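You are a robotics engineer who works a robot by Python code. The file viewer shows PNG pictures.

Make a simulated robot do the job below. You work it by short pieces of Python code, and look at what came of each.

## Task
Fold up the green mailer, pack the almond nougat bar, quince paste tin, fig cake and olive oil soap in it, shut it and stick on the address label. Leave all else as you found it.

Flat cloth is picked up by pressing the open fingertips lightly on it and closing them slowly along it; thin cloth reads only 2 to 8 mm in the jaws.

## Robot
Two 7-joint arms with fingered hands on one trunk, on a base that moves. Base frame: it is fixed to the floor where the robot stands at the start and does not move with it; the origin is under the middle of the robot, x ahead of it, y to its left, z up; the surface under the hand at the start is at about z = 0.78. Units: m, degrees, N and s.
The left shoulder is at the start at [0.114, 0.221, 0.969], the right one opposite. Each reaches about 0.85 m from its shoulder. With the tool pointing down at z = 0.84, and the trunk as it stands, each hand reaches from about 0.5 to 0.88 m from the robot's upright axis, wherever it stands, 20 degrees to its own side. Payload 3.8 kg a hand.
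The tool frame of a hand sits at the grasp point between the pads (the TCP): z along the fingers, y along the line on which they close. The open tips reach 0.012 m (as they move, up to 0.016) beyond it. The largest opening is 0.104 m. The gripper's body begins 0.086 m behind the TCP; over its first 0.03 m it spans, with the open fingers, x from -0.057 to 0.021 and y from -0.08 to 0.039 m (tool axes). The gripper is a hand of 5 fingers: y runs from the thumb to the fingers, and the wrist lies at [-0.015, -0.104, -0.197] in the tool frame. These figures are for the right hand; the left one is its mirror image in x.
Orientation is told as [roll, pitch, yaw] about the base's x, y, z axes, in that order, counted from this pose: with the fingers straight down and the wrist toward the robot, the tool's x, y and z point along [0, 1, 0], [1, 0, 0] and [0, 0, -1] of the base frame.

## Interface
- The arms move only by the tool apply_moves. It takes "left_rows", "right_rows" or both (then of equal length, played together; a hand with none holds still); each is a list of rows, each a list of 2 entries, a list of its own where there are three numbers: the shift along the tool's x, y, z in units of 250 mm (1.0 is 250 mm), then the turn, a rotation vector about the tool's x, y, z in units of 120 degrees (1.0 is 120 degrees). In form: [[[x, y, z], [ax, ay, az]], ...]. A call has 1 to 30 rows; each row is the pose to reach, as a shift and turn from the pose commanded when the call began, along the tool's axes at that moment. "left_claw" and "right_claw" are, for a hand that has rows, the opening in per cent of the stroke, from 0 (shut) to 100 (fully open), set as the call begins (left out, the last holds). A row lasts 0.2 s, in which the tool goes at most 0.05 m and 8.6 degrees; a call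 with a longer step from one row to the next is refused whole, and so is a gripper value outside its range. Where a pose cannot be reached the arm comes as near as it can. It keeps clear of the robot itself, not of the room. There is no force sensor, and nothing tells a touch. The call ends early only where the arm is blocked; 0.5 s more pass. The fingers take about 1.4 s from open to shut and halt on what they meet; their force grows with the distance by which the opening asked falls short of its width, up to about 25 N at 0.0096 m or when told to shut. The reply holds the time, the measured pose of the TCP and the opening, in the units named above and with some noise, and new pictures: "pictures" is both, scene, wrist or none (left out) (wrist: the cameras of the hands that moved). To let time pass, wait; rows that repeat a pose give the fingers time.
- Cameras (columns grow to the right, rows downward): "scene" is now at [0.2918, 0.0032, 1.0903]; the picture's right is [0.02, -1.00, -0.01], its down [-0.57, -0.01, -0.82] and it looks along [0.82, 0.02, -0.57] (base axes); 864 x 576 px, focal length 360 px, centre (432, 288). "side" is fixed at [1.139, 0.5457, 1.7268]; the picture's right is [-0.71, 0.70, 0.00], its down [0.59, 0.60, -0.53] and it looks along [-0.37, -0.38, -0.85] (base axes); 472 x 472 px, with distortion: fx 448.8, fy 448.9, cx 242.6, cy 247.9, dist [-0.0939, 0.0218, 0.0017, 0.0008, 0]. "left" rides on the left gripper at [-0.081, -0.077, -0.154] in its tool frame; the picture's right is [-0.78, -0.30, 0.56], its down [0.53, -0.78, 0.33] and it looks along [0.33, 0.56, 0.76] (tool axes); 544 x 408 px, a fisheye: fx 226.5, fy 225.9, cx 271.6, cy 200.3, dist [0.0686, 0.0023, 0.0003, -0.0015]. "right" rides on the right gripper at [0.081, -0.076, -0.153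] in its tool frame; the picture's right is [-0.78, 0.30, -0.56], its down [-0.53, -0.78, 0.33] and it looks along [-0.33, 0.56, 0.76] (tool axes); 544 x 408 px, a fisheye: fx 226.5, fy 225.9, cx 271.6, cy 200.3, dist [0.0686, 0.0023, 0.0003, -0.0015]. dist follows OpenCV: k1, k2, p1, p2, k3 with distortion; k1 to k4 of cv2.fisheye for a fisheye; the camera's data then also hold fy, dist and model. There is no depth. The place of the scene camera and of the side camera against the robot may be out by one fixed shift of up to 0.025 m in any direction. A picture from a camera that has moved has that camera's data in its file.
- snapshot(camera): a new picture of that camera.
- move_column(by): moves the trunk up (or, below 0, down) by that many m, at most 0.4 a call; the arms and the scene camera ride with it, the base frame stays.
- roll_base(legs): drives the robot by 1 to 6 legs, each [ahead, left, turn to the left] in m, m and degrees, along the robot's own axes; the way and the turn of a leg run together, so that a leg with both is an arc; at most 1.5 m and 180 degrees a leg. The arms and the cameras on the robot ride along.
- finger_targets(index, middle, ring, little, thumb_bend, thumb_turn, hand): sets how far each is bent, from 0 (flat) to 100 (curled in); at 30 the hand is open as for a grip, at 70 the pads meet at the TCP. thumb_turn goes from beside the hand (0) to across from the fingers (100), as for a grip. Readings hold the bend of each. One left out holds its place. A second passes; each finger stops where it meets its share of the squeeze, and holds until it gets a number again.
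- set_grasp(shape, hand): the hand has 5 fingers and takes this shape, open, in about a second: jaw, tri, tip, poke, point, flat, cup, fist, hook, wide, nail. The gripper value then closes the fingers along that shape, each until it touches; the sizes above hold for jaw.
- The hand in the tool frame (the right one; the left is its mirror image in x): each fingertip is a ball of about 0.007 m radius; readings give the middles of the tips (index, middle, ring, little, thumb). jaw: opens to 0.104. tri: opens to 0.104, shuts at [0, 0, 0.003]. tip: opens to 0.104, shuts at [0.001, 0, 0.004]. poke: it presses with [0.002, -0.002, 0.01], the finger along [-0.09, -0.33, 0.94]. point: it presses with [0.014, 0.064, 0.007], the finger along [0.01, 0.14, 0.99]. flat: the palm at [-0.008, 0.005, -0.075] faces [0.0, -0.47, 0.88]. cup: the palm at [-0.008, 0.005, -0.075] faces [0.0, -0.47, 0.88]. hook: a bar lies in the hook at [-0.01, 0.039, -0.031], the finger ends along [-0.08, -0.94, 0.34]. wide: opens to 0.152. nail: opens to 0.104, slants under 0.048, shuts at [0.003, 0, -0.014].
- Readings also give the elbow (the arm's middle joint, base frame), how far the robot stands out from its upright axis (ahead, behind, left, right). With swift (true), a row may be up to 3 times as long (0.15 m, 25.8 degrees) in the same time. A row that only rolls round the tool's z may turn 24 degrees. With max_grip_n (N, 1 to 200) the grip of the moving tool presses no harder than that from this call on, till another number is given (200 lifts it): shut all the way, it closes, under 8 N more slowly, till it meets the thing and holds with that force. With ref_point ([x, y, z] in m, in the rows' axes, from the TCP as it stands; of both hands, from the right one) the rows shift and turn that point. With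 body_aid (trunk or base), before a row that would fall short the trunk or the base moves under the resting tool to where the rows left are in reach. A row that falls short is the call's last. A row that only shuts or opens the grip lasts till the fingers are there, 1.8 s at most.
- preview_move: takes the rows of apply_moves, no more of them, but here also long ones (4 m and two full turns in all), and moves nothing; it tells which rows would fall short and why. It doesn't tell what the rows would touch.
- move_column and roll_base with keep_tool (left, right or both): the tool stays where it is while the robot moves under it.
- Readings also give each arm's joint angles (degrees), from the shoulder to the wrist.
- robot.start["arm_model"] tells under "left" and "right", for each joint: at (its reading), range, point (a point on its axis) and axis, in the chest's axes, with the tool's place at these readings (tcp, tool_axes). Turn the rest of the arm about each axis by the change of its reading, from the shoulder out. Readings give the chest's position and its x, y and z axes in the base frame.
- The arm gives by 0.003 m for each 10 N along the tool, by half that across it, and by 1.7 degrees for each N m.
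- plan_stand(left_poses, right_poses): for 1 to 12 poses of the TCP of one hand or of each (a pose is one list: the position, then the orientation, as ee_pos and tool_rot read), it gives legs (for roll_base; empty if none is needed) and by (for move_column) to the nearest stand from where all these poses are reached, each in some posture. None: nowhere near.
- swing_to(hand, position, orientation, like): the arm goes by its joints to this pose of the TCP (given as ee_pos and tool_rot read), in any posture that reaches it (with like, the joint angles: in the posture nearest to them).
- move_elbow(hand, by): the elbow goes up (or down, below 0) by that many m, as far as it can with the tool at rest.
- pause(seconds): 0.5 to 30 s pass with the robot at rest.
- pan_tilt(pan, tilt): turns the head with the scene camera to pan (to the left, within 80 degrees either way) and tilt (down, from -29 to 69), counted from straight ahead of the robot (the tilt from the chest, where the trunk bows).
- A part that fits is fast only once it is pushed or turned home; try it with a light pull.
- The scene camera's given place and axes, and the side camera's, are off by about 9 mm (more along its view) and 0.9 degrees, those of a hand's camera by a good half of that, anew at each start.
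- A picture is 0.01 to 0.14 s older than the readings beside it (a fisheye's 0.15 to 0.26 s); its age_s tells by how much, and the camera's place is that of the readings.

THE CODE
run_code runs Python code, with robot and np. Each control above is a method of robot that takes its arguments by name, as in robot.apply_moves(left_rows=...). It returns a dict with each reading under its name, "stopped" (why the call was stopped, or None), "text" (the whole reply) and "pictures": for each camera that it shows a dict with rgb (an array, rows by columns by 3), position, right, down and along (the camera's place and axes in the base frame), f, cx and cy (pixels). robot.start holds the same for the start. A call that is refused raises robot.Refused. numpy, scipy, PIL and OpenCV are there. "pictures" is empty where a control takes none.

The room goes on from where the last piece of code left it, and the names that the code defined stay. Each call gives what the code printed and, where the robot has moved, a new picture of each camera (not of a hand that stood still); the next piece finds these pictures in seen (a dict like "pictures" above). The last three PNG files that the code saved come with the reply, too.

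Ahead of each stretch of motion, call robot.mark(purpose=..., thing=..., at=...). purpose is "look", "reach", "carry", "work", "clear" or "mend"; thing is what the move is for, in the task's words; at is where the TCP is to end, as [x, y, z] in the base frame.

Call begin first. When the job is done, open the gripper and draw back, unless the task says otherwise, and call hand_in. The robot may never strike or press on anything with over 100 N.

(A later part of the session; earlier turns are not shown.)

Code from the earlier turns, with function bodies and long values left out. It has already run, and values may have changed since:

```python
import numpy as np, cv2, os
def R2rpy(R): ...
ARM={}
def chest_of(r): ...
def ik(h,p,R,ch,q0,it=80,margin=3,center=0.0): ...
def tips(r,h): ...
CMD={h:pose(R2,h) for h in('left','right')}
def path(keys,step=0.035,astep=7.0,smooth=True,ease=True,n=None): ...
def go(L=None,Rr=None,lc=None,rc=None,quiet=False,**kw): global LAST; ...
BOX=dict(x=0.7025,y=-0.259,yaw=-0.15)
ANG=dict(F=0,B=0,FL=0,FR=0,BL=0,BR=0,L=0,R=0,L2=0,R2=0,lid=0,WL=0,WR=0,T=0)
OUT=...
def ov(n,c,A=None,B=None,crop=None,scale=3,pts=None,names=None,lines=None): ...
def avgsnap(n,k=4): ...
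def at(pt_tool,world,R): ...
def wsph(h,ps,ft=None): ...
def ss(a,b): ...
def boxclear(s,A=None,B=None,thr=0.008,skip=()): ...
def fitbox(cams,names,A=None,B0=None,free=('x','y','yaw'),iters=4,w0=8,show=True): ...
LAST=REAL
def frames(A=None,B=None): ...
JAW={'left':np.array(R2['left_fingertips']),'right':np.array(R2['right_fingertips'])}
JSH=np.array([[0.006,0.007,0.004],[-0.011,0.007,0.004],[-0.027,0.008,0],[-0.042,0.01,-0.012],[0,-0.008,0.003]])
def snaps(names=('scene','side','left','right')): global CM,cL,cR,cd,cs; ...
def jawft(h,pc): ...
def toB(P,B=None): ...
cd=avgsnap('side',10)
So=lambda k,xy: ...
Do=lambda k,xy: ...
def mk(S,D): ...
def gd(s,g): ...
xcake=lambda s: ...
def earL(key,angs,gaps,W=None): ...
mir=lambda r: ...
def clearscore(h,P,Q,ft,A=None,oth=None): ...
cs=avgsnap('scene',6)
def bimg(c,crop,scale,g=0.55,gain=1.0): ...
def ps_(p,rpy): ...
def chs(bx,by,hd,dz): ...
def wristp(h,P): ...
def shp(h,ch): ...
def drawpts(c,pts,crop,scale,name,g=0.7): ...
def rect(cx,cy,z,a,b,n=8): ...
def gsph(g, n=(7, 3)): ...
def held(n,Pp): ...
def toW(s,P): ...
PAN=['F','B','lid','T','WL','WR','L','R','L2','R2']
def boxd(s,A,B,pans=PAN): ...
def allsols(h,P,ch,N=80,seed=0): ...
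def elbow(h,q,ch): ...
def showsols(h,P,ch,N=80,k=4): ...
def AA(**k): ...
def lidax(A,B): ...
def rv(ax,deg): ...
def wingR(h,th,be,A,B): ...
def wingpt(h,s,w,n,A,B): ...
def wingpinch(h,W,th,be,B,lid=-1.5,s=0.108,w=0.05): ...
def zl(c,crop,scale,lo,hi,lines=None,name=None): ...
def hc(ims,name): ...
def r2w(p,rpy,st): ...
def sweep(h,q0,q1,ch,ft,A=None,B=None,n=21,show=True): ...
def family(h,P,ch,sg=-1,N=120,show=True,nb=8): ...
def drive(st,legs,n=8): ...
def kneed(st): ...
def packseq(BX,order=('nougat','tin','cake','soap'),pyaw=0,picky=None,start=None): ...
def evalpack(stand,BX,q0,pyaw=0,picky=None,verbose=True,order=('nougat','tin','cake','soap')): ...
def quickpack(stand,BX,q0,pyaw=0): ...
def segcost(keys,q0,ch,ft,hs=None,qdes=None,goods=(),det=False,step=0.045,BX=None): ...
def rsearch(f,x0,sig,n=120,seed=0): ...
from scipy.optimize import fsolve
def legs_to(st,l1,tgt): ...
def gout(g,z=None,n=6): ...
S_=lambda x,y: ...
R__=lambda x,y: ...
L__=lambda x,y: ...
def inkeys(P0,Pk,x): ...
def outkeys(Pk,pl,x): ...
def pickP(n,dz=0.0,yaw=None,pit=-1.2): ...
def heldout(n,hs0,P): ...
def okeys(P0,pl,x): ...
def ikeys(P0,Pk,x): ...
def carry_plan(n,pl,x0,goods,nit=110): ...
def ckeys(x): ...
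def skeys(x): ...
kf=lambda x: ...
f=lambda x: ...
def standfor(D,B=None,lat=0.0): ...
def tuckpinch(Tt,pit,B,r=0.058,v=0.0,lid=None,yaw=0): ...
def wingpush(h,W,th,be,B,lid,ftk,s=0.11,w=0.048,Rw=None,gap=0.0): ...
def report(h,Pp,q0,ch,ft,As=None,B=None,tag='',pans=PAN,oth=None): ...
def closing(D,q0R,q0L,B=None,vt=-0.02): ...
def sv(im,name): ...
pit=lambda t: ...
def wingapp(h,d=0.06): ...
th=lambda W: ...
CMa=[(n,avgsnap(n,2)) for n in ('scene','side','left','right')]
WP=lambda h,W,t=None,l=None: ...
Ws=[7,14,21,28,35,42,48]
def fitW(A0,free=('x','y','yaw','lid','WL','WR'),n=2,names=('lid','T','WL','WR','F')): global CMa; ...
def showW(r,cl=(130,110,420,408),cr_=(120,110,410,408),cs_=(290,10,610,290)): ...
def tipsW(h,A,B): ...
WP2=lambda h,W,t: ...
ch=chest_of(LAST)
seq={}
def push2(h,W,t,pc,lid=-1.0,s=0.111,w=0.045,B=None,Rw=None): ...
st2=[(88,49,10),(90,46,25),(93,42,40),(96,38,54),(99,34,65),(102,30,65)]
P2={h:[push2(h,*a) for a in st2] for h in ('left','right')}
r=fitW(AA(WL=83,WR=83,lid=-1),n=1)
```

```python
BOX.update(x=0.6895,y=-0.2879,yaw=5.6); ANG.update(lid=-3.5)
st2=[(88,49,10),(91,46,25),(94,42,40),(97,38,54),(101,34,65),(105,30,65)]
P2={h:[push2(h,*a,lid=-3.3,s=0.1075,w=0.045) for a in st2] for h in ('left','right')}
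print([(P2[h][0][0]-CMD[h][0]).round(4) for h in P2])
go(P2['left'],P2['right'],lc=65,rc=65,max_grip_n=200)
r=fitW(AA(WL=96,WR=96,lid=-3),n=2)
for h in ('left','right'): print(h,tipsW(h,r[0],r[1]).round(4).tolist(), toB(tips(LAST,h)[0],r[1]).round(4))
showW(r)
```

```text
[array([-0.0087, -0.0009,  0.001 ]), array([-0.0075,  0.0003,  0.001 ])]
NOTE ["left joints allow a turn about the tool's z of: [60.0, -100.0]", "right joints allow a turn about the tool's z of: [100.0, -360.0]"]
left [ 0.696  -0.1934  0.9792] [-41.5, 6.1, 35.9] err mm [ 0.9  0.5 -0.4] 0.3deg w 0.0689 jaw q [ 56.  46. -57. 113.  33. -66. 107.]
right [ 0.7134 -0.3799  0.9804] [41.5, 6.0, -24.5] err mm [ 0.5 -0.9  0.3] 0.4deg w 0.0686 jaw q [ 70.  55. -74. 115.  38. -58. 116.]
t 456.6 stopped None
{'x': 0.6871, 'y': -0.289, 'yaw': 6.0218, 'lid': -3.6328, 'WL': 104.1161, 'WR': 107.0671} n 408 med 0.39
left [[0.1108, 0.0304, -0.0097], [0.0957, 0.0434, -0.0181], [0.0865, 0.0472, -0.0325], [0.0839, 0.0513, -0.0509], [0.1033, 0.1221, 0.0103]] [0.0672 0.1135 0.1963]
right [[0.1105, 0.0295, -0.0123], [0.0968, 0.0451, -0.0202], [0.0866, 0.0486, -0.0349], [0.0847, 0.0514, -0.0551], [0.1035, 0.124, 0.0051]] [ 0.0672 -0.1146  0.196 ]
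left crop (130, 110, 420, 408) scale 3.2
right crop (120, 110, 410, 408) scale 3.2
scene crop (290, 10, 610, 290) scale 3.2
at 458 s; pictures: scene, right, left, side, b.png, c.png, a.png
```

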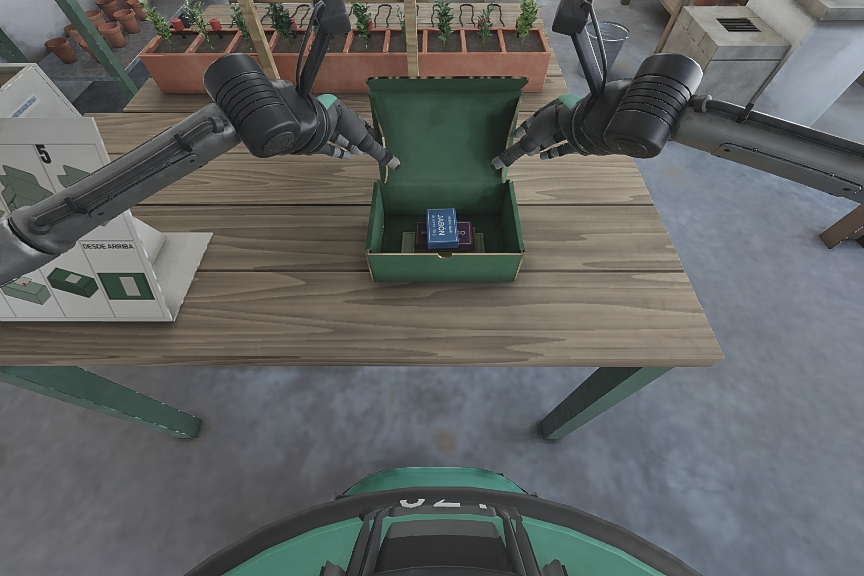

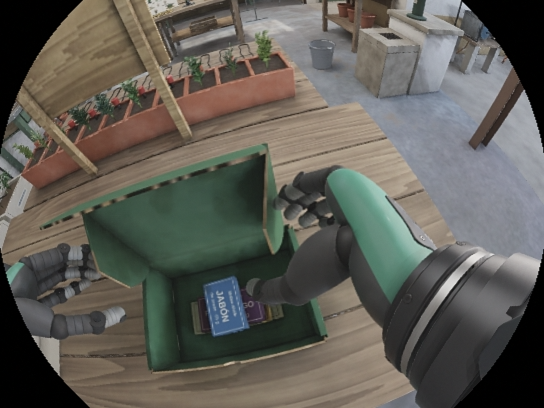

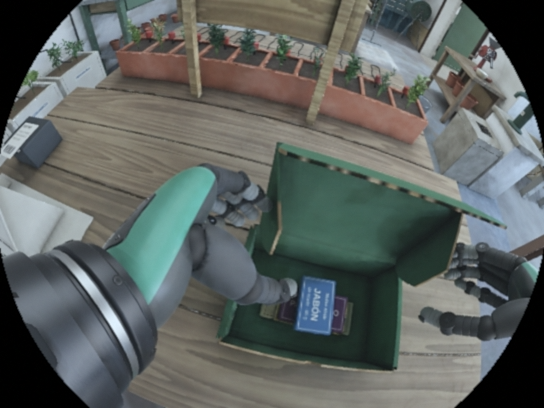

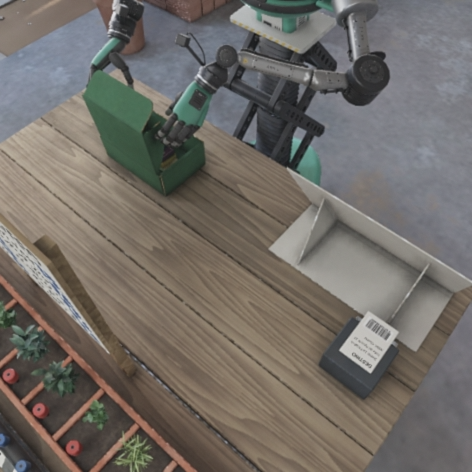

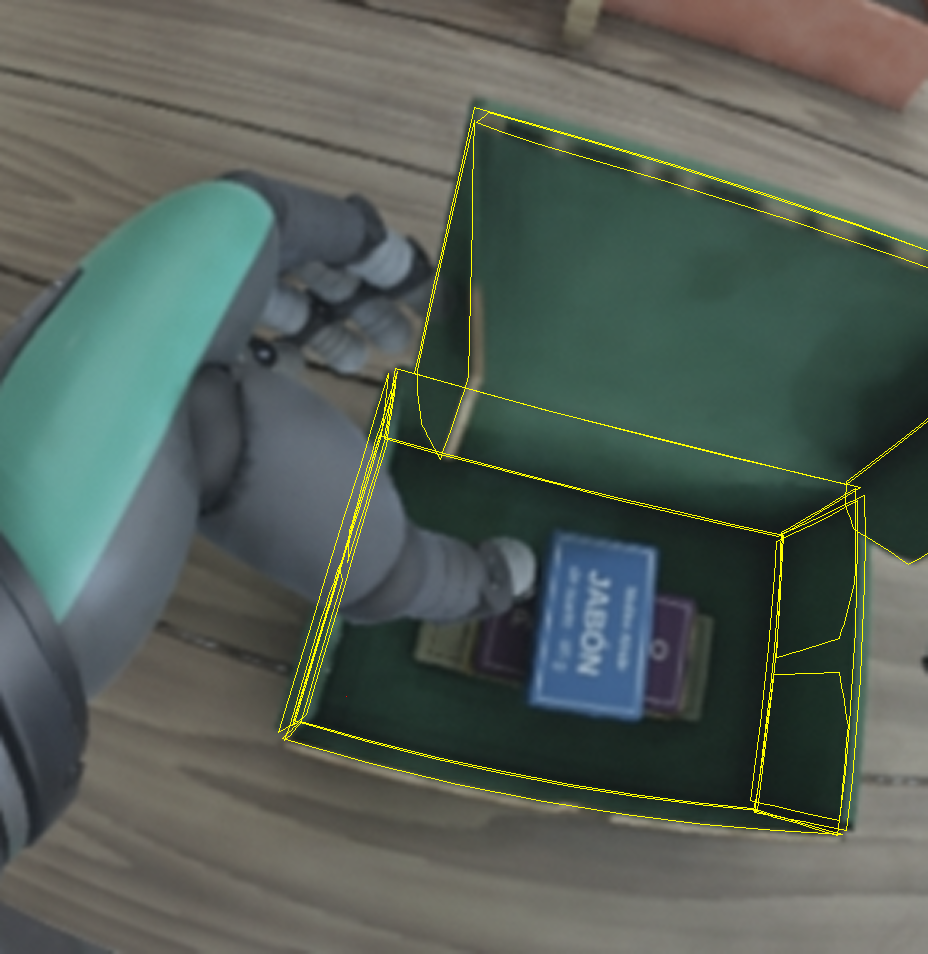

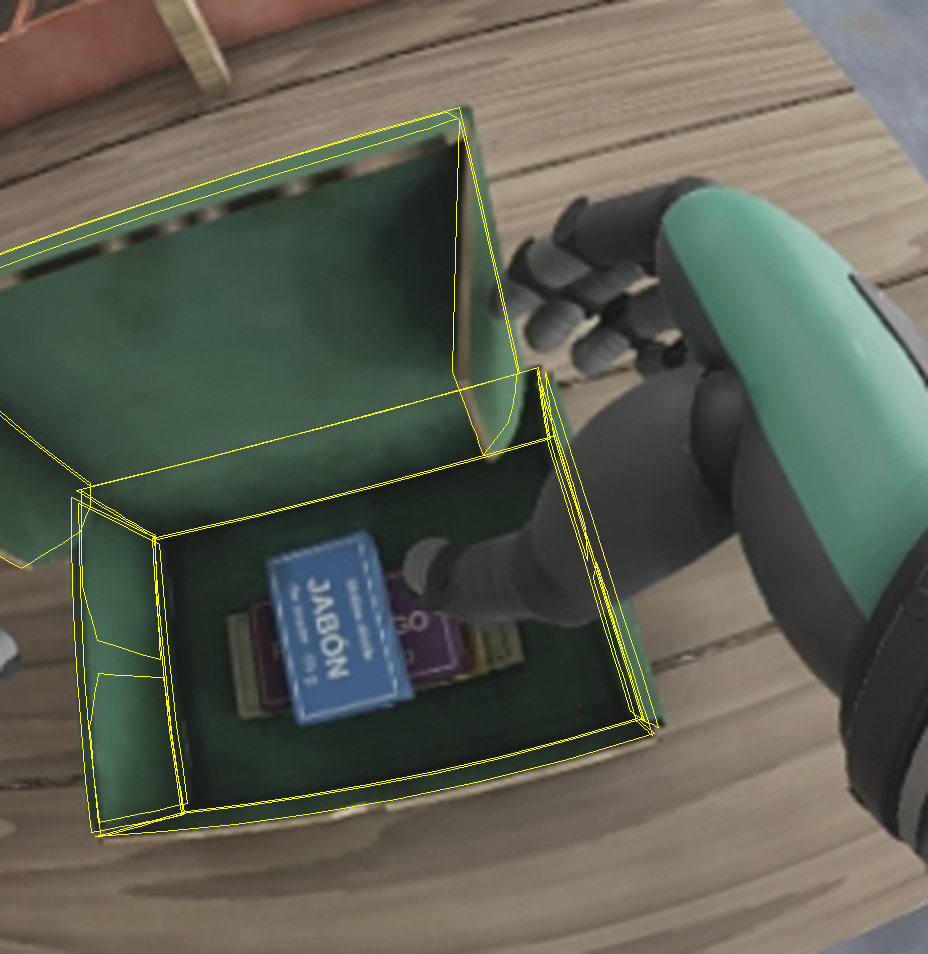

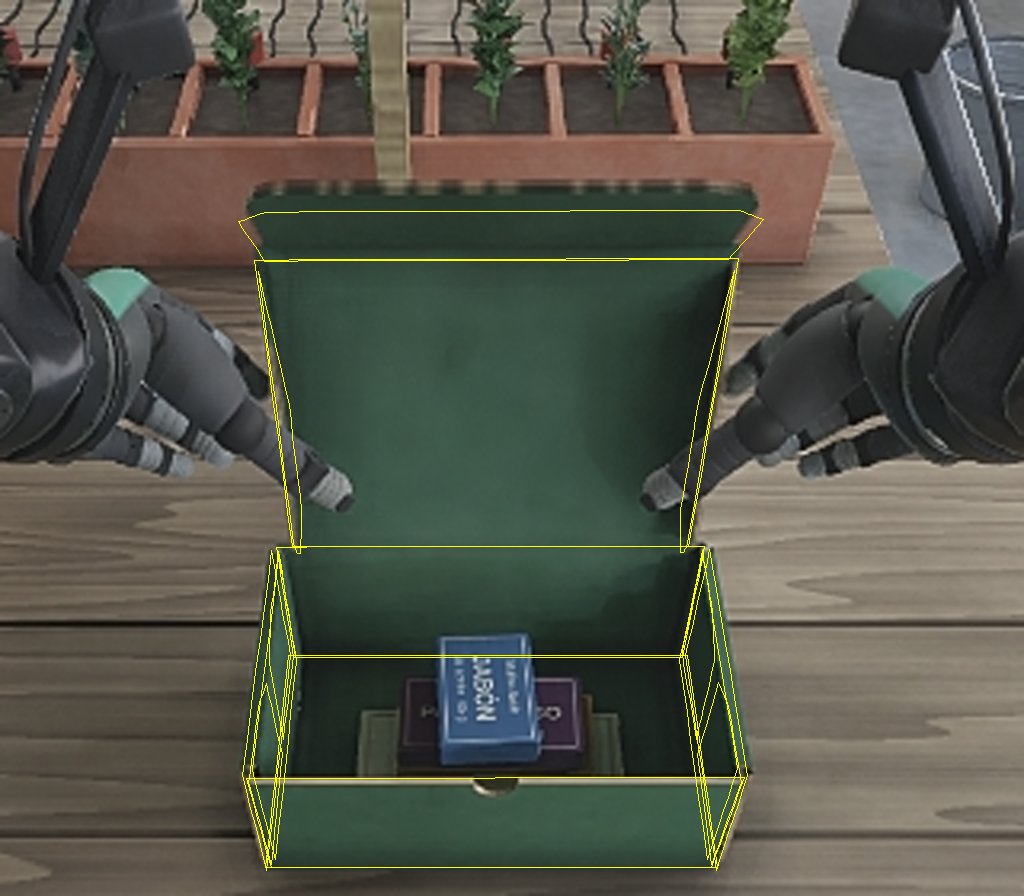

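```python
print(LAST['left_fingertips'],LAST['left_bend']); print(LAST['right_fingertips'],LAST['right_bend'])
ims=[]
for i in range(6):
    rr=robot.snapshot(camera='scene'); c=rr['pictures']['scene'] if 'pictures' in rr else rr
    ims.append(bimg(c,(345,50,445,200),2.2,0.7,1.1)); print(rr.get('time_s'),c.get('age_s'))
hc(ims,'a.png')
print(rr.get('left_fingertips'),rr.get('right_fingertips'))
```

```text
[[-0.0085, 0.0513, 0.0014], [0.0103, 0.041, 0.0038], [0.0273, 0.0411, -0.0003], [0.0424, 0.0421, -0.0118], [0.0002, -0.0424, 0.0025]] [38.0, 44.0, 44.0, 45.0, 44.0, 99.0]
[[0.0076, 0.0544, 0.0023], [-0.01, 0.041, 0.0038], [-0.0279, 0.0409, 0.0003], [-0.0436, 0.0428, -0.0128], [-0.0003, -0.0416, 0.0033]] [36.0, 44.0, 44.0, 44.0, 45.0, 99.0]
None 0.024
None 0.024
None 0.024
None 0.024
None 0.024
None 0.024
None None
at 458 s; pictures: a.png
```

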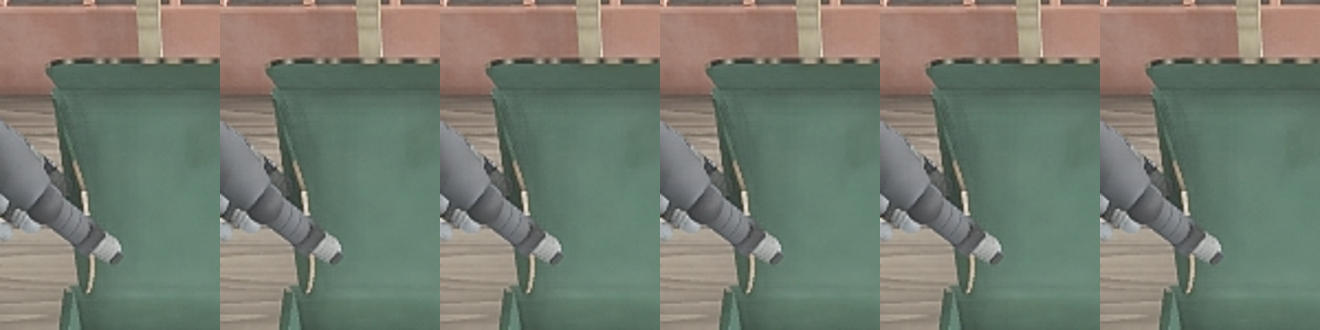

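```python
r=fitW(AA(WL=102,WR=102,lid=-1),n=2,free=('x','y','yaw','lid','WL','WR','T'))
rr=robot.pause(seconds=0.5) if False else None
for h in ('left','right'): print(h,tipsW(h,r[0],r[1]).round(4).tolist(), toB(tips(LAST,h)[0],r[1]).round(4))
showW(r)
```

```text
{'x': 0.6872, 'y': -0.2891, 'yaw': 6.0137, 'lid': -1.4369, 'WL': 106.0304, 'WR': 107.5198, 'T': 54.0811} n 343 med 0.37
left [[0.1119, 0.0261, -0.0096], [0.0974, 0.0393, -0.0186], [0.0885, 0.043, -0.0332], [0.0862, 0.0465, -0.0517], [0.1076, 0.1186, 0.0072]] [0.0671 0.1136 0.1963]
right [[0.1116, 0.0255, -0.0112], [0.0986, 0.0414, -0.0194], [0.0887, 0.0452, -0.0343], [0.0871, 0.0479, -0.0546], [0.1079, 0.1203, 0.0053]] [ 0.0671 -0.1145  0.196 ]
left crop (130, 110, 420, 408) scale 3.2
right crop (120, 110, 410, 408) scale 3.2
scene crop (290, 10, 610, 290) scale 3.2
at 458 s; pictures: b.png, c.png, a.png
```

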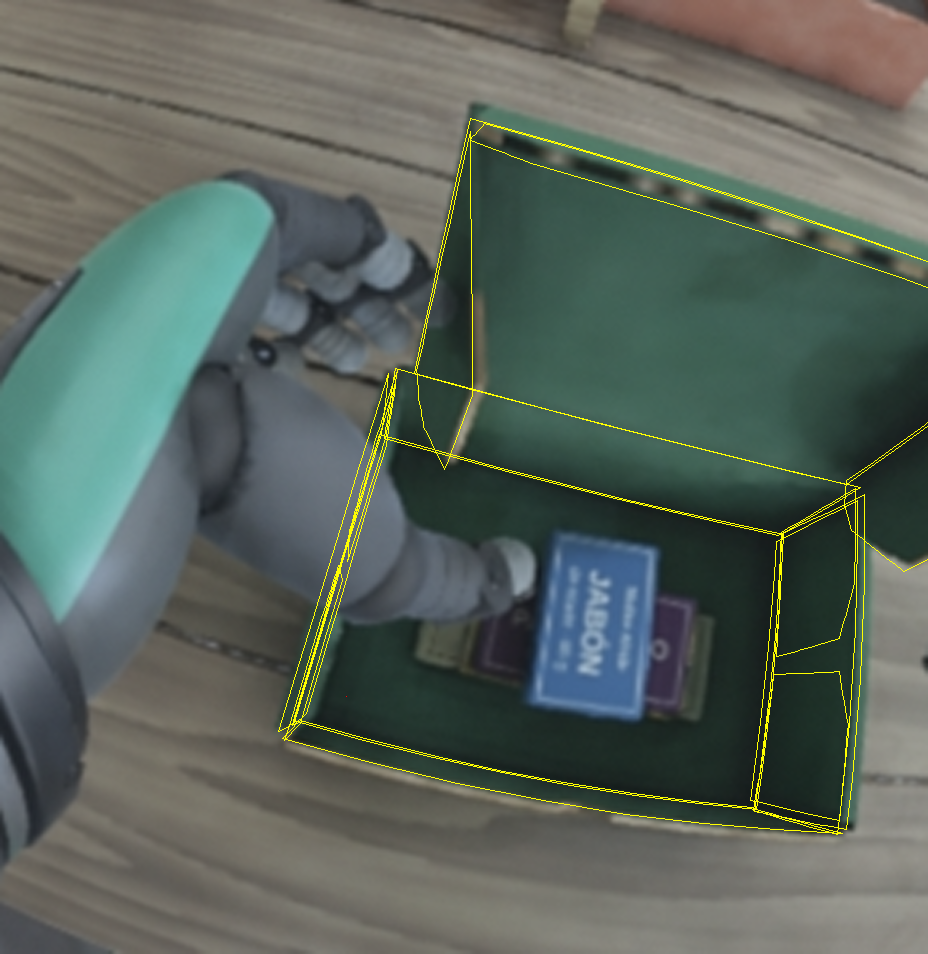

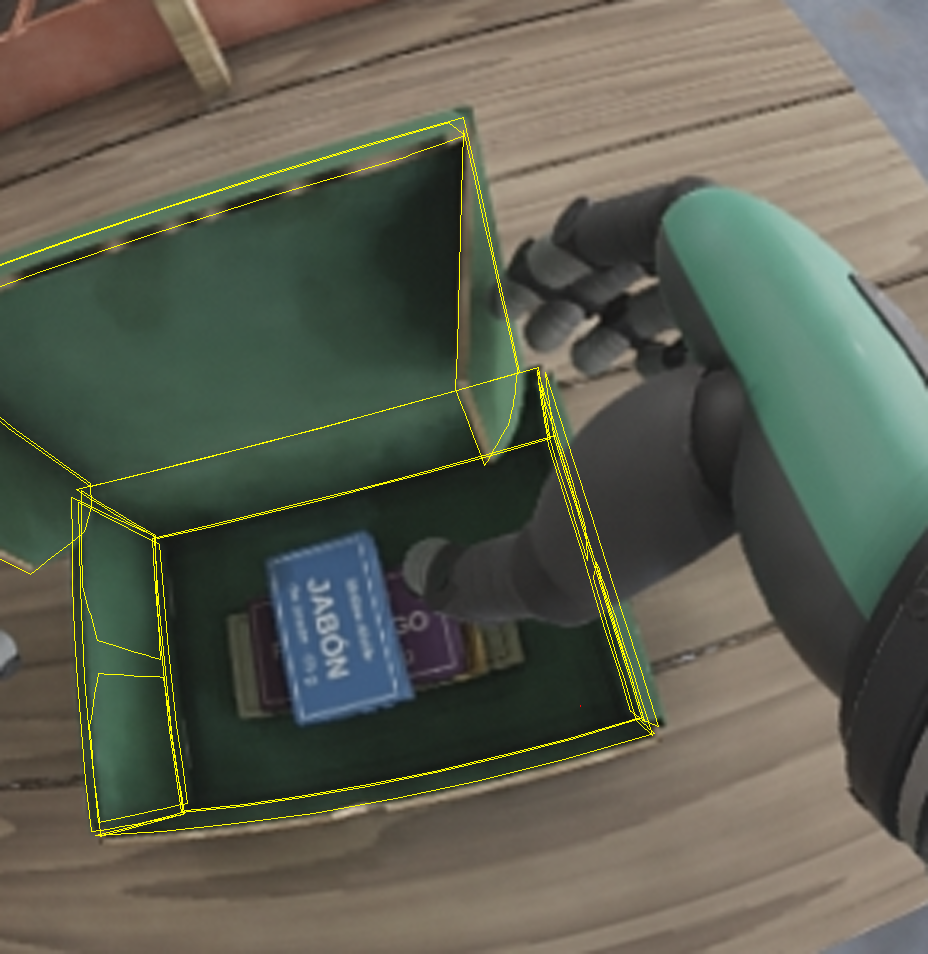

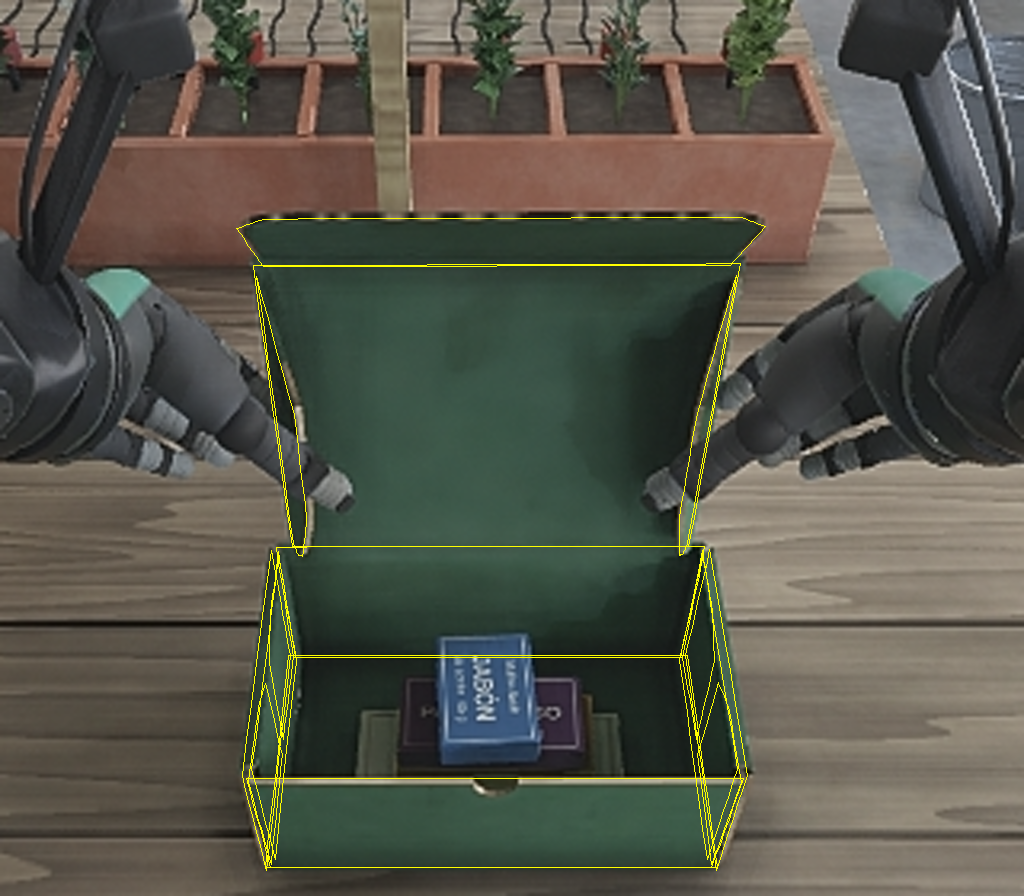

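```python
BOX.update(r[1]); ANG.update(lid=-3.5,T=55)
ch=chest_of(LAST)
st3=[(105,28,3),(104,26,10),(104,24,17),(103,22,25)]; st4=[(103,19,32),(103,17,39),(102,14,45),(102,12,51)]
PP=lambda h,st,B=None:[push2(h,W,t,65,lid=l,s=0.108,w=0.043,B=B) for W,t,l in st]
for h in ('left','right'):
    print((PP(h,[(105,30,-2.3)])[0][0]-CMD[h][0]).round(4))
    report(h,PP(h,st3+st4),np.array(LAST[h+'_joint angles']),ch,jawft(h,65),[AA(WL=W,WR=W,lid=l) for W,t,l in st3+st4],pans=['lid','T','F','L','R','B','L2','R2'])
robot.mark(purpose='work',thing='green mailer: lower the lid, wings inside',at=PP('right',st4)[-1][0].tolist())
go(PP('left',st3),PP('right',st3))
print(LAST['left_fingertips'][0],LAST['right_fingertips'][0])
r=fitW(AA(WL=102,WR=102,lid=22),n=2,free=('x','y','yaw','lid','WL','WR'))
for h in ('left','right'): print(h,tipsW(h,r[0],r[1]).round(4).tolist())
showW(r,cs_=(290,40,610,310))
```

```text
[-0.003  -0.0006 -0.0003]
           l n 8 err 0.000 jm  22(j4) q6min 41 dq  4 box 0.013 T card 0.22 [ 45  62 -60 120  41 -41  94] [0.24 0.15 1.08]
[-0.0016 -0.0015 -0.0003]
           r n 8 err 0.000 jm  21(j4) q6min 33 dq  4 box 0.012 T card 0.51 [ 62  69 -81 121  42 -33  99] [ 0.34 -0.8   1.13]
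NOTE ["left joints allow a turn about the tool's z of: [50.0, -100.0]", "right joints allow a turn about the tool's z of: [100.0, -360.0]"]
left [ 0.6421 -0.1922  0.9522] [-42.3, 6.8, 28.4] err mm [-0.   0.6 -0.2] 0.2deg w 0.0686 jaw q [ 50.  56. -58. 122.  35. -56. 105.]
right [ 0.6622 -0.3921  0.9527] [42.4, 6.8, -16.2] err mm [-0.6  0.5 -0.2] 0.2deg w 0.0676 jaw q [ 67.  65. -77. 123.  38. -48. 112.]
t 459.0 stopped None
[-0.0057, 0.0399, 0.0045] [0.0056, 0.041, 0.0031]
{'x': 0.6886, 'y': -0.2888, 'yaw': 5.5356, 'lid': 22.4529, 'WL': 98.6039, 'WR': 98.9261} n 182 med 0.95
left [[0.1055, 0.0507, -0.0056], [0.0973, 0.0568, -0.0179], [0.0915, 0.0638, -0.0329], [0.0909, 0.0671, -0.0506], [0.1373, 0.1252, 0.0101]]
right [[0.1062, 0.0487, -0.0057], [0.0976, 0.0556, -0.0167], [0.0909, 0.0629, -0.032], [0.0917, 0.0657, -0.0524], [0.1366, 0.1242, 0.0094]]
left crop (130, 110, 420, 408) scale 3.2
right crop (120, 110, 410, 408) scale 3.2
scene crop (290, 40, 610, 310) scale 3.2
at 459 s; pictures: scene, right, left, side, b.png, c.png, a.png
```

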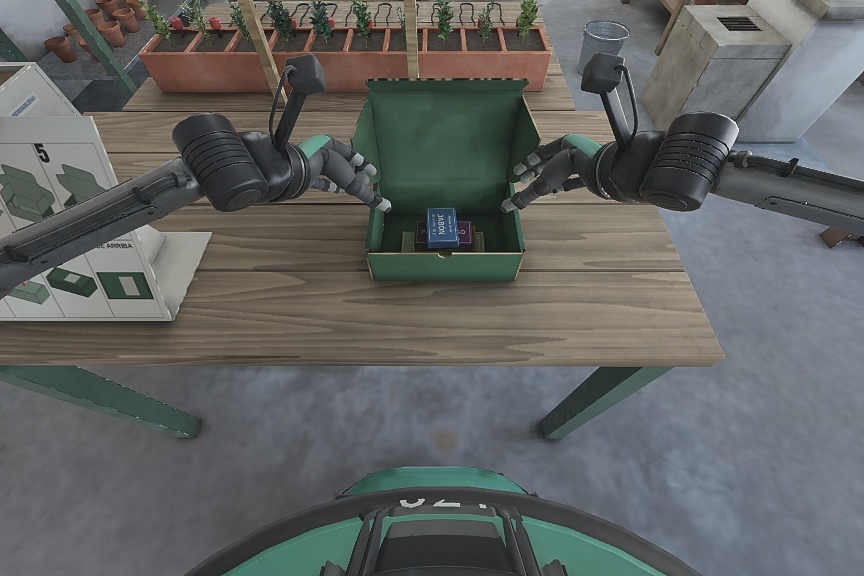

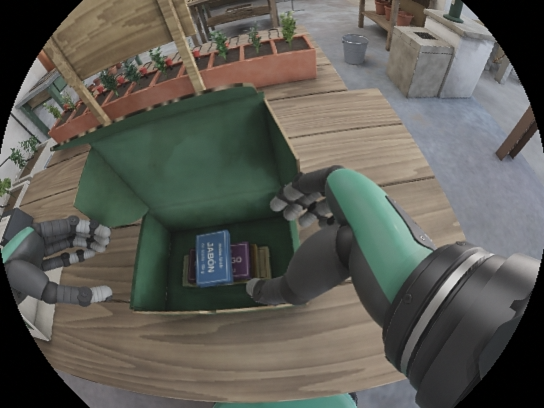

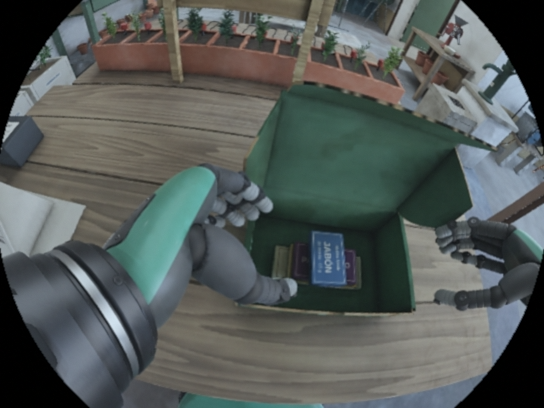

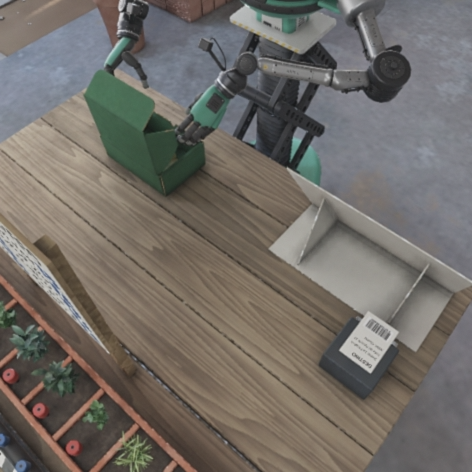

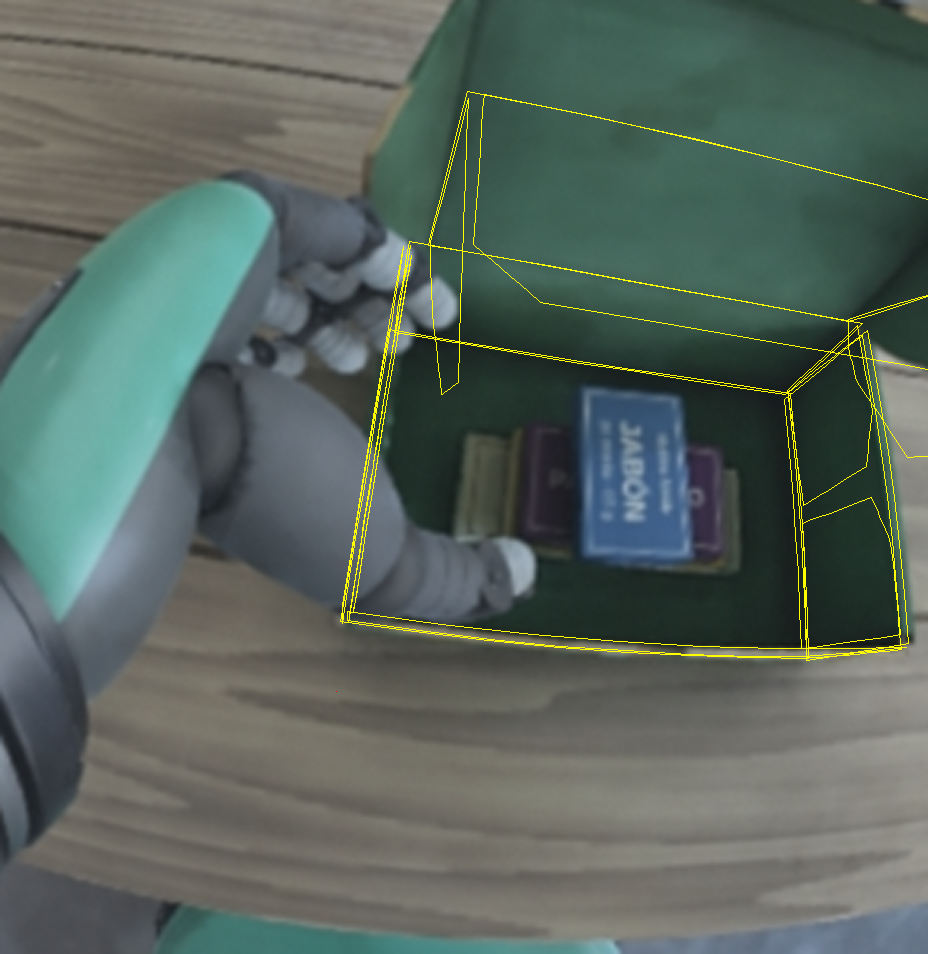

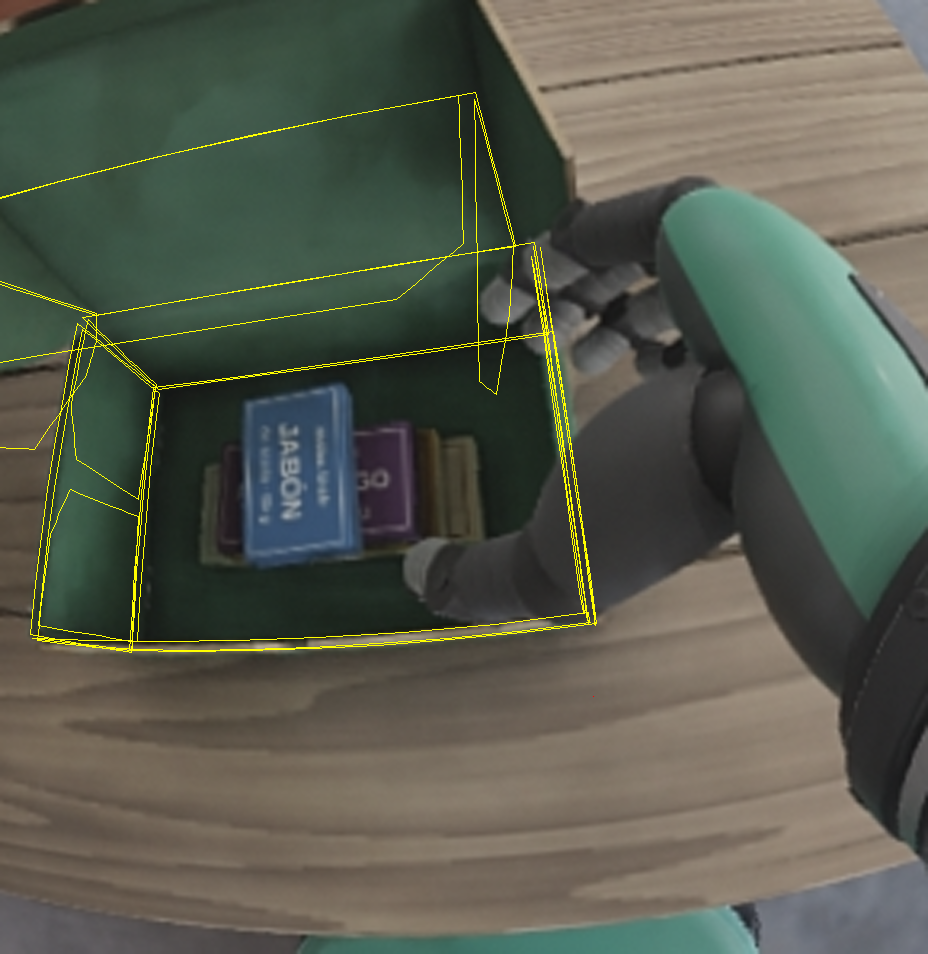

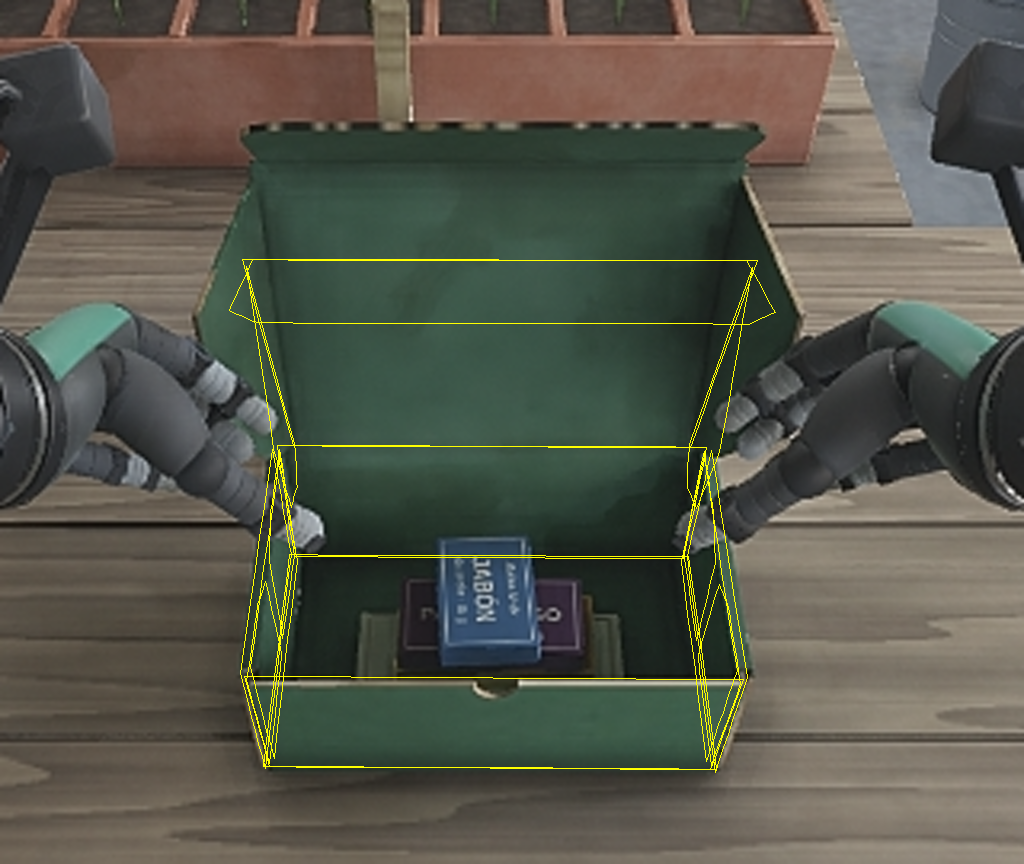

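```python
for l0 in (0,3):
    r=fitW(AA(WL=70,WR=70,lid=l0),n=2,free=('x','y','yaw','lid','WL','WR','T'))
BOX.update(r[1]); ANG.update({k:r[0][k] for k in ('lid','WL','WR','T')})
ch=chest_of(LAST)
def wrap(h,W,lid,pc=48,be=35,s=0.10,w=0.052,B=None,gapf=0.0,extra=0.0):
    # thumb on the wing's outer face, index behind the lid
    B=B or BOX; A=AA(WL=W,WR=W,lid=lid); f=jawft(h,pc); tp=wingpt(h,s,w,-0.009,A,B); o,es,ev,ew=lidax(A,B)
    def res(t):
        P=at(f[4],tp,wingR(h,t[0],be,A,B)); return ((P[0]+P[1]@f[0])-o)@ew+0.0092+gapf
    t=fsolve(res,[-25.])[0]
    return at(f[4],tp,wingR(h,t+extra,be,A,B)),t
def inlid(h,P,A,pc,B=None):
    o,es,ev,ew=lidax(A,B or BOX); d=P[0]+jawft(h,pc)@P[1].T-o; return np.c_[d@es,np.abs(d@ev),d@ew].round(3)
for pc,be,w in ((48,35,0.052),(50,25,0.052),(52,35,0.055),(46,45,0.05)):
    P,t=wrap('right',101,ANG['lid'],pc,be,w=w); print(pc,be,w,'theta %.0f'%t,inlid('right',P,AA(),pc).tolist())
    for h in ('right',):
        q=ik(h,P[0],P[1],ch,np.array(LAST[h+'_joint angles']))[0]; print('   ',q.round())
        ls=[0,10,20,30,40,52]
        report(h,[wrap(h,101,l,pc,be,w=w)[0] for l in ls],q,ch,jawft(h,pc),[AA(WL=101,WR=101,lid=l) for l in ls],pans=['T','F','L','R','B','L2','R2'])
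        print('   ',boxclear(wsph(h,P,jawft(h,pc)),AA(WL=101,WR=101),BOX,thr=0.012))
```

```text
{'x': 0.6882, 'y': -0.2884, 'yaw': 5.6262, 'lid': 0.105, 'WL': 72.9162, 'WR': 72.7114, 'T': 54.3149} n 396 med 0.61
{'x': 0.6883, 'y': -0.2885, 'yaw': 5.6356, 'lid': 0.1658, 'WL': 72.7618, 'WR': 72.9125, 'T': 54.2656} n 399 med 0.62
48 35 0.052 theta -13 [[0.104, 0.092, -0.009], [0.09, 0.101, -0.011], [0.078, 0.114, -0.015], [0.075, 0.134, -0.019], [0.1, 0.11, 0.053]]
    [ 69.  45. -70.  70. 125. -44.   7.]
           r n 6 err 0.000 jm  23(j5) q6min 23 dq 22 box 0.018 R2 card 0.53 [ 17  40 -25  92 141 -30 -73] [ 0.29 -0.72  0.98]
    ['lid:idx- 1', 'WR:thumb- 0']
50 25 0.052 theta -18 [[0.105, 0.086, -0.009], [0.089, 0.092, -0.012], [0.076, 0.102, -0.015], [0.068, 0.121, -0.022], [0.1, 0.11, 0.053]]
    [ 65.  37. -62.  56. 135. -55.  -5.]
           r n 6 err 0.000 jm  18(j5) q6min 41 dq 18 box 0.018 R2 card 0.53 [ 28  41 -33  80 146 -44 -72] [ 0.33 -0.72  1.  ]
    ['lid:idx- 1', 'WR:thumb- 0']
52 35 0.055 theta -16 [[0.104, 0.087, -0.009], [0.09, 0.096, -0.012], [0.078, 0.108, -0.016], [0.075, 0.129, -0.021], [0.1, 0.11, 0.056]]
    [ 69.  43. -69.  67. 126. -47.   3.]
           r n 6 err 0.000 jm  23(j5) q6min 25 dq 22 box 0.016 R2 card 0.53 [ 20  43 -29  91 141 -30 -73] [ 0.3  -0.73  0.99]
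    ['lid:idx- 1', 'WR:thumb- -0']
46 45 0.05 theta -12 [[0.103, 0.093, -0.009], [0.091, 0.104, -0.012], [0.082, 0.118, -0.015], [0.082, 0.139, -0.02], [0.1, 0.111, 0.051]]
    [ 75.  46. -75.  74. 113. -43.  15.]
           r n 6 err 0.000 jm  42(j5) q6min 10 dq 30 box 0.019 R2 card 0.53 [ 11  39 -21 100 122 -20 -62] [ 0.27 -0.72  0.97]
    ['lid:idx- 1', 'WR:thumb- 0']
at 459 s; pictures: none, as the robot has not moved
```

```python
import inspect
print(PAN, {k:np.round(v,4).tolist() for k,v in OUT.items()})
print(JAW,JSH)
snaps()
sv(bimg(cs,(0,0,864,576),1.4),'a.png'); sv(bimg(cd,(0,0,472,472),2),'b.png')
```

```text
['F', 'B', 'lid', 'T', 'WL', 'WR', 'L', 'R', 'L2', 'R2'] {'base': [[-0.079, -0.1235], [0.079, -0.1235], [0.079, 0.1235], [-0.079, 0.1235]], 'F': [[-0.079, -0.1205], [-0.1625, -0.1205], [-0.1625, 0.1205], [-0.079, 0.1205]], 'B': [[0.079, -0.1205], [0.1615, -0.1205], [0.1615, 0.1205], [0.079, 0.1205]], 'lid': [[0.1615, -0.1115], [0.3135, -0.1115], [0.3135, 0.1115], [0.1615, 0.1115]], 'T': [[0.3135, -0.107], [0.378, -0.107], [0.3915, -0.094], [0.3915, 0.094], [0.378, 0.107], [0.3135, 0.107]], 'FL': [[-0.083, 0.1205], [-0.083, 0.195], [-0.1455, 0.195], [-0.157, 0.17], [-0.16, 0.1205]], 'BL': [[0.083, 0.1205], [0.083, 0.195], [0.1425, 0.195], [0.155, 0.17], [0.158, 0.1205]], 'WL': [[0.163, 0.1115], [0.167, 0.128], [0.18, 0.148], [0.228, 0.186], [0.281, 0.186], [0.308, 0.1115]], 'L': [[-0.08, 0.1235], [0.08, 0.1235], [0.08, 0.2065], [-0.08, 0.2065]], 'L2': [[-0.076, 0.2125], [0.076, 0.2125], [0.074, 0.294], [-0.074, 0.294]], 'FR': [[-0.083, -0.1205], [-0.083, -0.195], [-0.1455, -0.195], [-0.157, -0.17], [-0.16, -0.1205]], 'BR': [[0.083, -0.1205], [0.083, -0.195], [0.1425, -0.195], [0.155, -0.17], [0.158, -0.1205]], 'WR': [[0.163, -0.1115], [0.167, -0.128],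 [0.18, -0.148], [0.228, -0.186], [0.281, -0.186], [0.308, -0.1115]], 'R': [[-0.08, -0.1235], [0.08, -0.1235], [0.08, -0.2065], [-0.08, -0.2065]], 'R2': [[-0.076, -0.2125], [0.076, -0.2125], [0.074, -0.294], [-0.074, -0.294]]}
{'left': array([[-0.0062,  0.0577,  0.002 ],
       [ 0.0106,  0.0588,  0.0041],
       [ 0.0273,  0.0604,  0.    ],
       [ 0.0428,  0.0574, -0.0186],
       [ 0.0003, -0.0592,  0.0016]]), 'right': array([[ 0.0059,  0.0584,  0.0026],
       [-0.0106,  0.059 ,  0.0038],
       [-0.0282,  0.0591, -0.0002],
       [-0.043 ,  0.0567, -0.0187],
       [ 0.0008, -0.0596,  0.0011]])} [[ 0.006  0.007  0.004]
 [-0.011  0.007  0.004]
 [-0.027  0.008  0.   ]
 [-0.042  0.01  -0.012]
 [ 0.    -0.008  0.003]]
at 459 s; pictures: a.png, b.png
```

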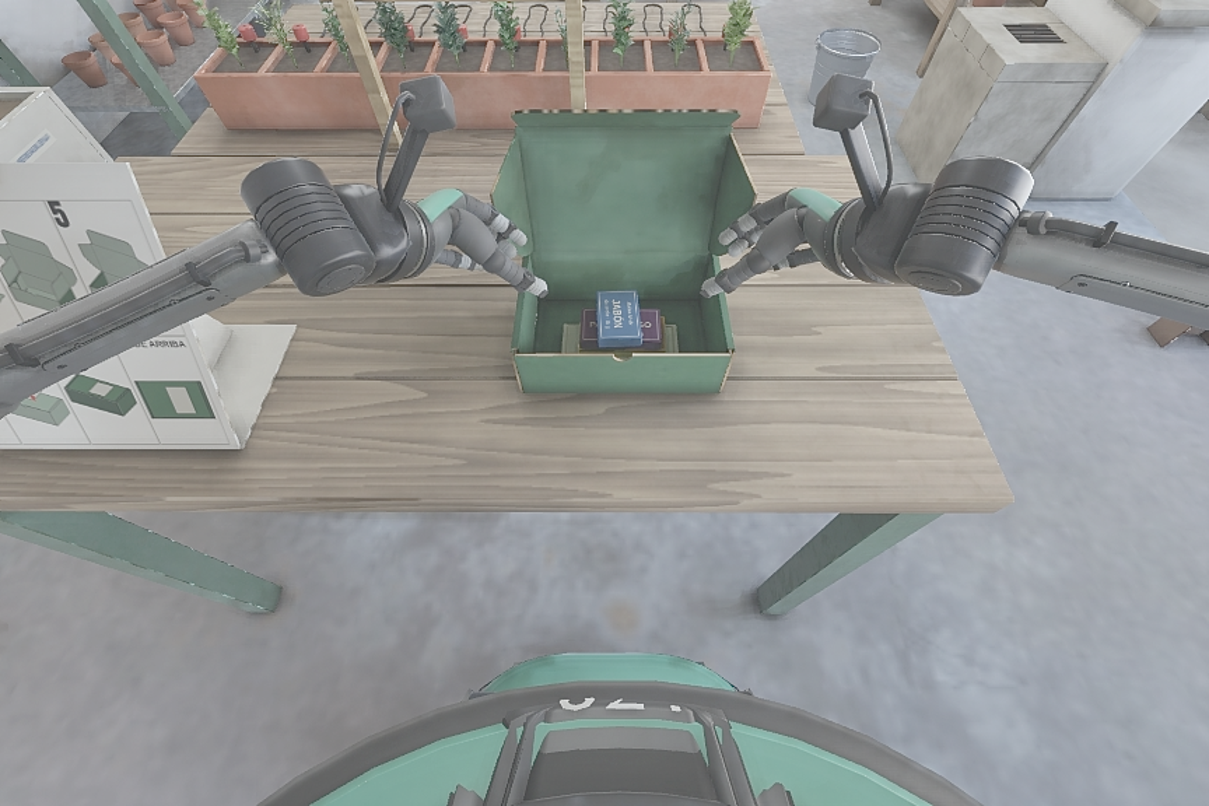

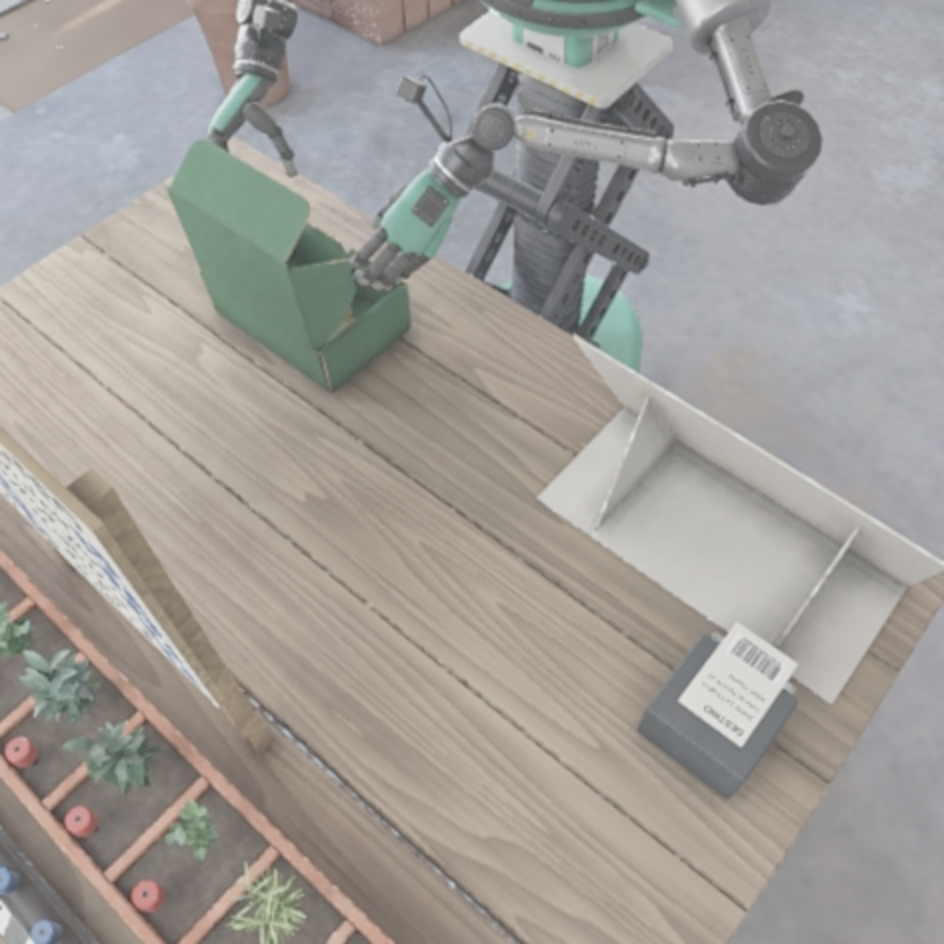

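```python
ch=chest_of(LAST)
q0={h:np.array(LAST[h+'_joint angles']) for h in('left','right')}
for h in('left','right'):
    print(h,ARM[h]['rng'].round().tolist())
    for pc,be in((50,25),(50,35),(50,15)):
        P,t=wrap(h,100,0,pc,be); P2,_=wrap(h,100,52,pc,be)
        print(h,pc,be,'th %.1f'%t,toB(P[0]).round(3),R2rpy(P[1]).round(),'->',toB(P2[0]).round(3),R2rpy(P2[1]).round())
        print(inlid(h,P,AA(lid=0),pc).tolist())
    print('now',toB(CMD[h][0]).round(3),inlid(h,CMD[h],ANG,65).tolist())
```

```text
left [[-66.0, 170.0], [-23.0, 147.0], [-147.0, 147.0], [2.0, 144.0], [-164.0, 164.0], [-115.0, 115.0], [-172.0, 172.0]]
left 50 25 th -17.3 [0.071 0.103 0.185] [-66.   4. -12.] -> [-0.004  0.103  0.135] [-47. -45. -19.]
[[0.105, 0.089, -0.009], [0.09, 0.094, -0.012], [0.077, 0.104, -0.016], [0.069, 0.124, -0.022], [0.1, 0.111, 0.053]]
left 50 35 th -16.7 [0.071 0.103 0.185] [-56.   4. -11.] -> [-0.005  0.103  0.135] [-37. -46. -19.]
[[0.105, 0.088, -0.009], [0.09, 0.097, -0.012], [0.079, 0.108, -0.017], [0.075, 0.129, -0.023], [0.1, 0.111, 0.053]]
left 50 15 th -18.1 [0.071 0.103 0.184] [-76.   4. -13.] -> [-0.004  0.103  0.134] [-56. -45. -20.]
[[0.106, 0.089, -0.009], [0.089, 0.092, -0.011], [0.075, 0.099, -0.015], [0.064, 0.117, -0.02], [0.1, 0.111, 0.053]]
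now [-0.037  0.1    0.17 ] [[0.08, 0.109, 0.087], [0.068, 0.12, 0.091], [0.059, 0.134, 0.096], [0.06, 0.154, 0.106], [0.081, 0.083, 0.164]]
right [[-66.0, 170.0], [-23.0, 147.0], [-147.0, 147.0], [2.0, 144.0], [-164.0, 164.0], [-115.0, 115.0], [-172.0, 172.0]]
right 50 25 th -18.5 [ 0.071 -0.103  0.184] [66.  4. 24.] -> [-0.004 -0.103  0.134] [ 45. -45.  32.]
[[0.105, 0.087, -0.009], [0.089, 0.093, -0.012], [0.076, 0.103, -0.015], [0.068, 0.122, -0.022], [0.1, 0.111, 0.053]]
right 50 35 th -17.9 [ 0.071 -0.103  0.184] [56.  4. 24.] -> [-0.004 -0.103  0.135] [ 36. -45.  32.]
[[0.104, 0.087, -0.009], [0.09, 0.095, -0.012], [0.078, 0.108, -0.017], [0.075, 0.128, -0.023], [0.1, 0.111, 0.053]]
right 50 15 th -19.1 [ 0.071 -0.102  0.184] [76.  4. 25.] -> [-0.004 -0.102  0.134] [ 55. -45.  33.]
[[0.105, 0.087, -0.009], [0.089, 0.091, -0.011], [0.074, 0.098, -0.014], [0.063, 0.116, -0.02], [0.1, 0.111, 0.053]]
now [-0.036 -0.101  0.171] [[0.08, 0.11, 0.086], [0.068, 0.121, 0.09], [0.059, 0.135, 0.096], [0.061, 0.155, 0.105], [0.082, 0.084, 0.164]]
at 459 s; pictures: none, as the robot has not moved
```

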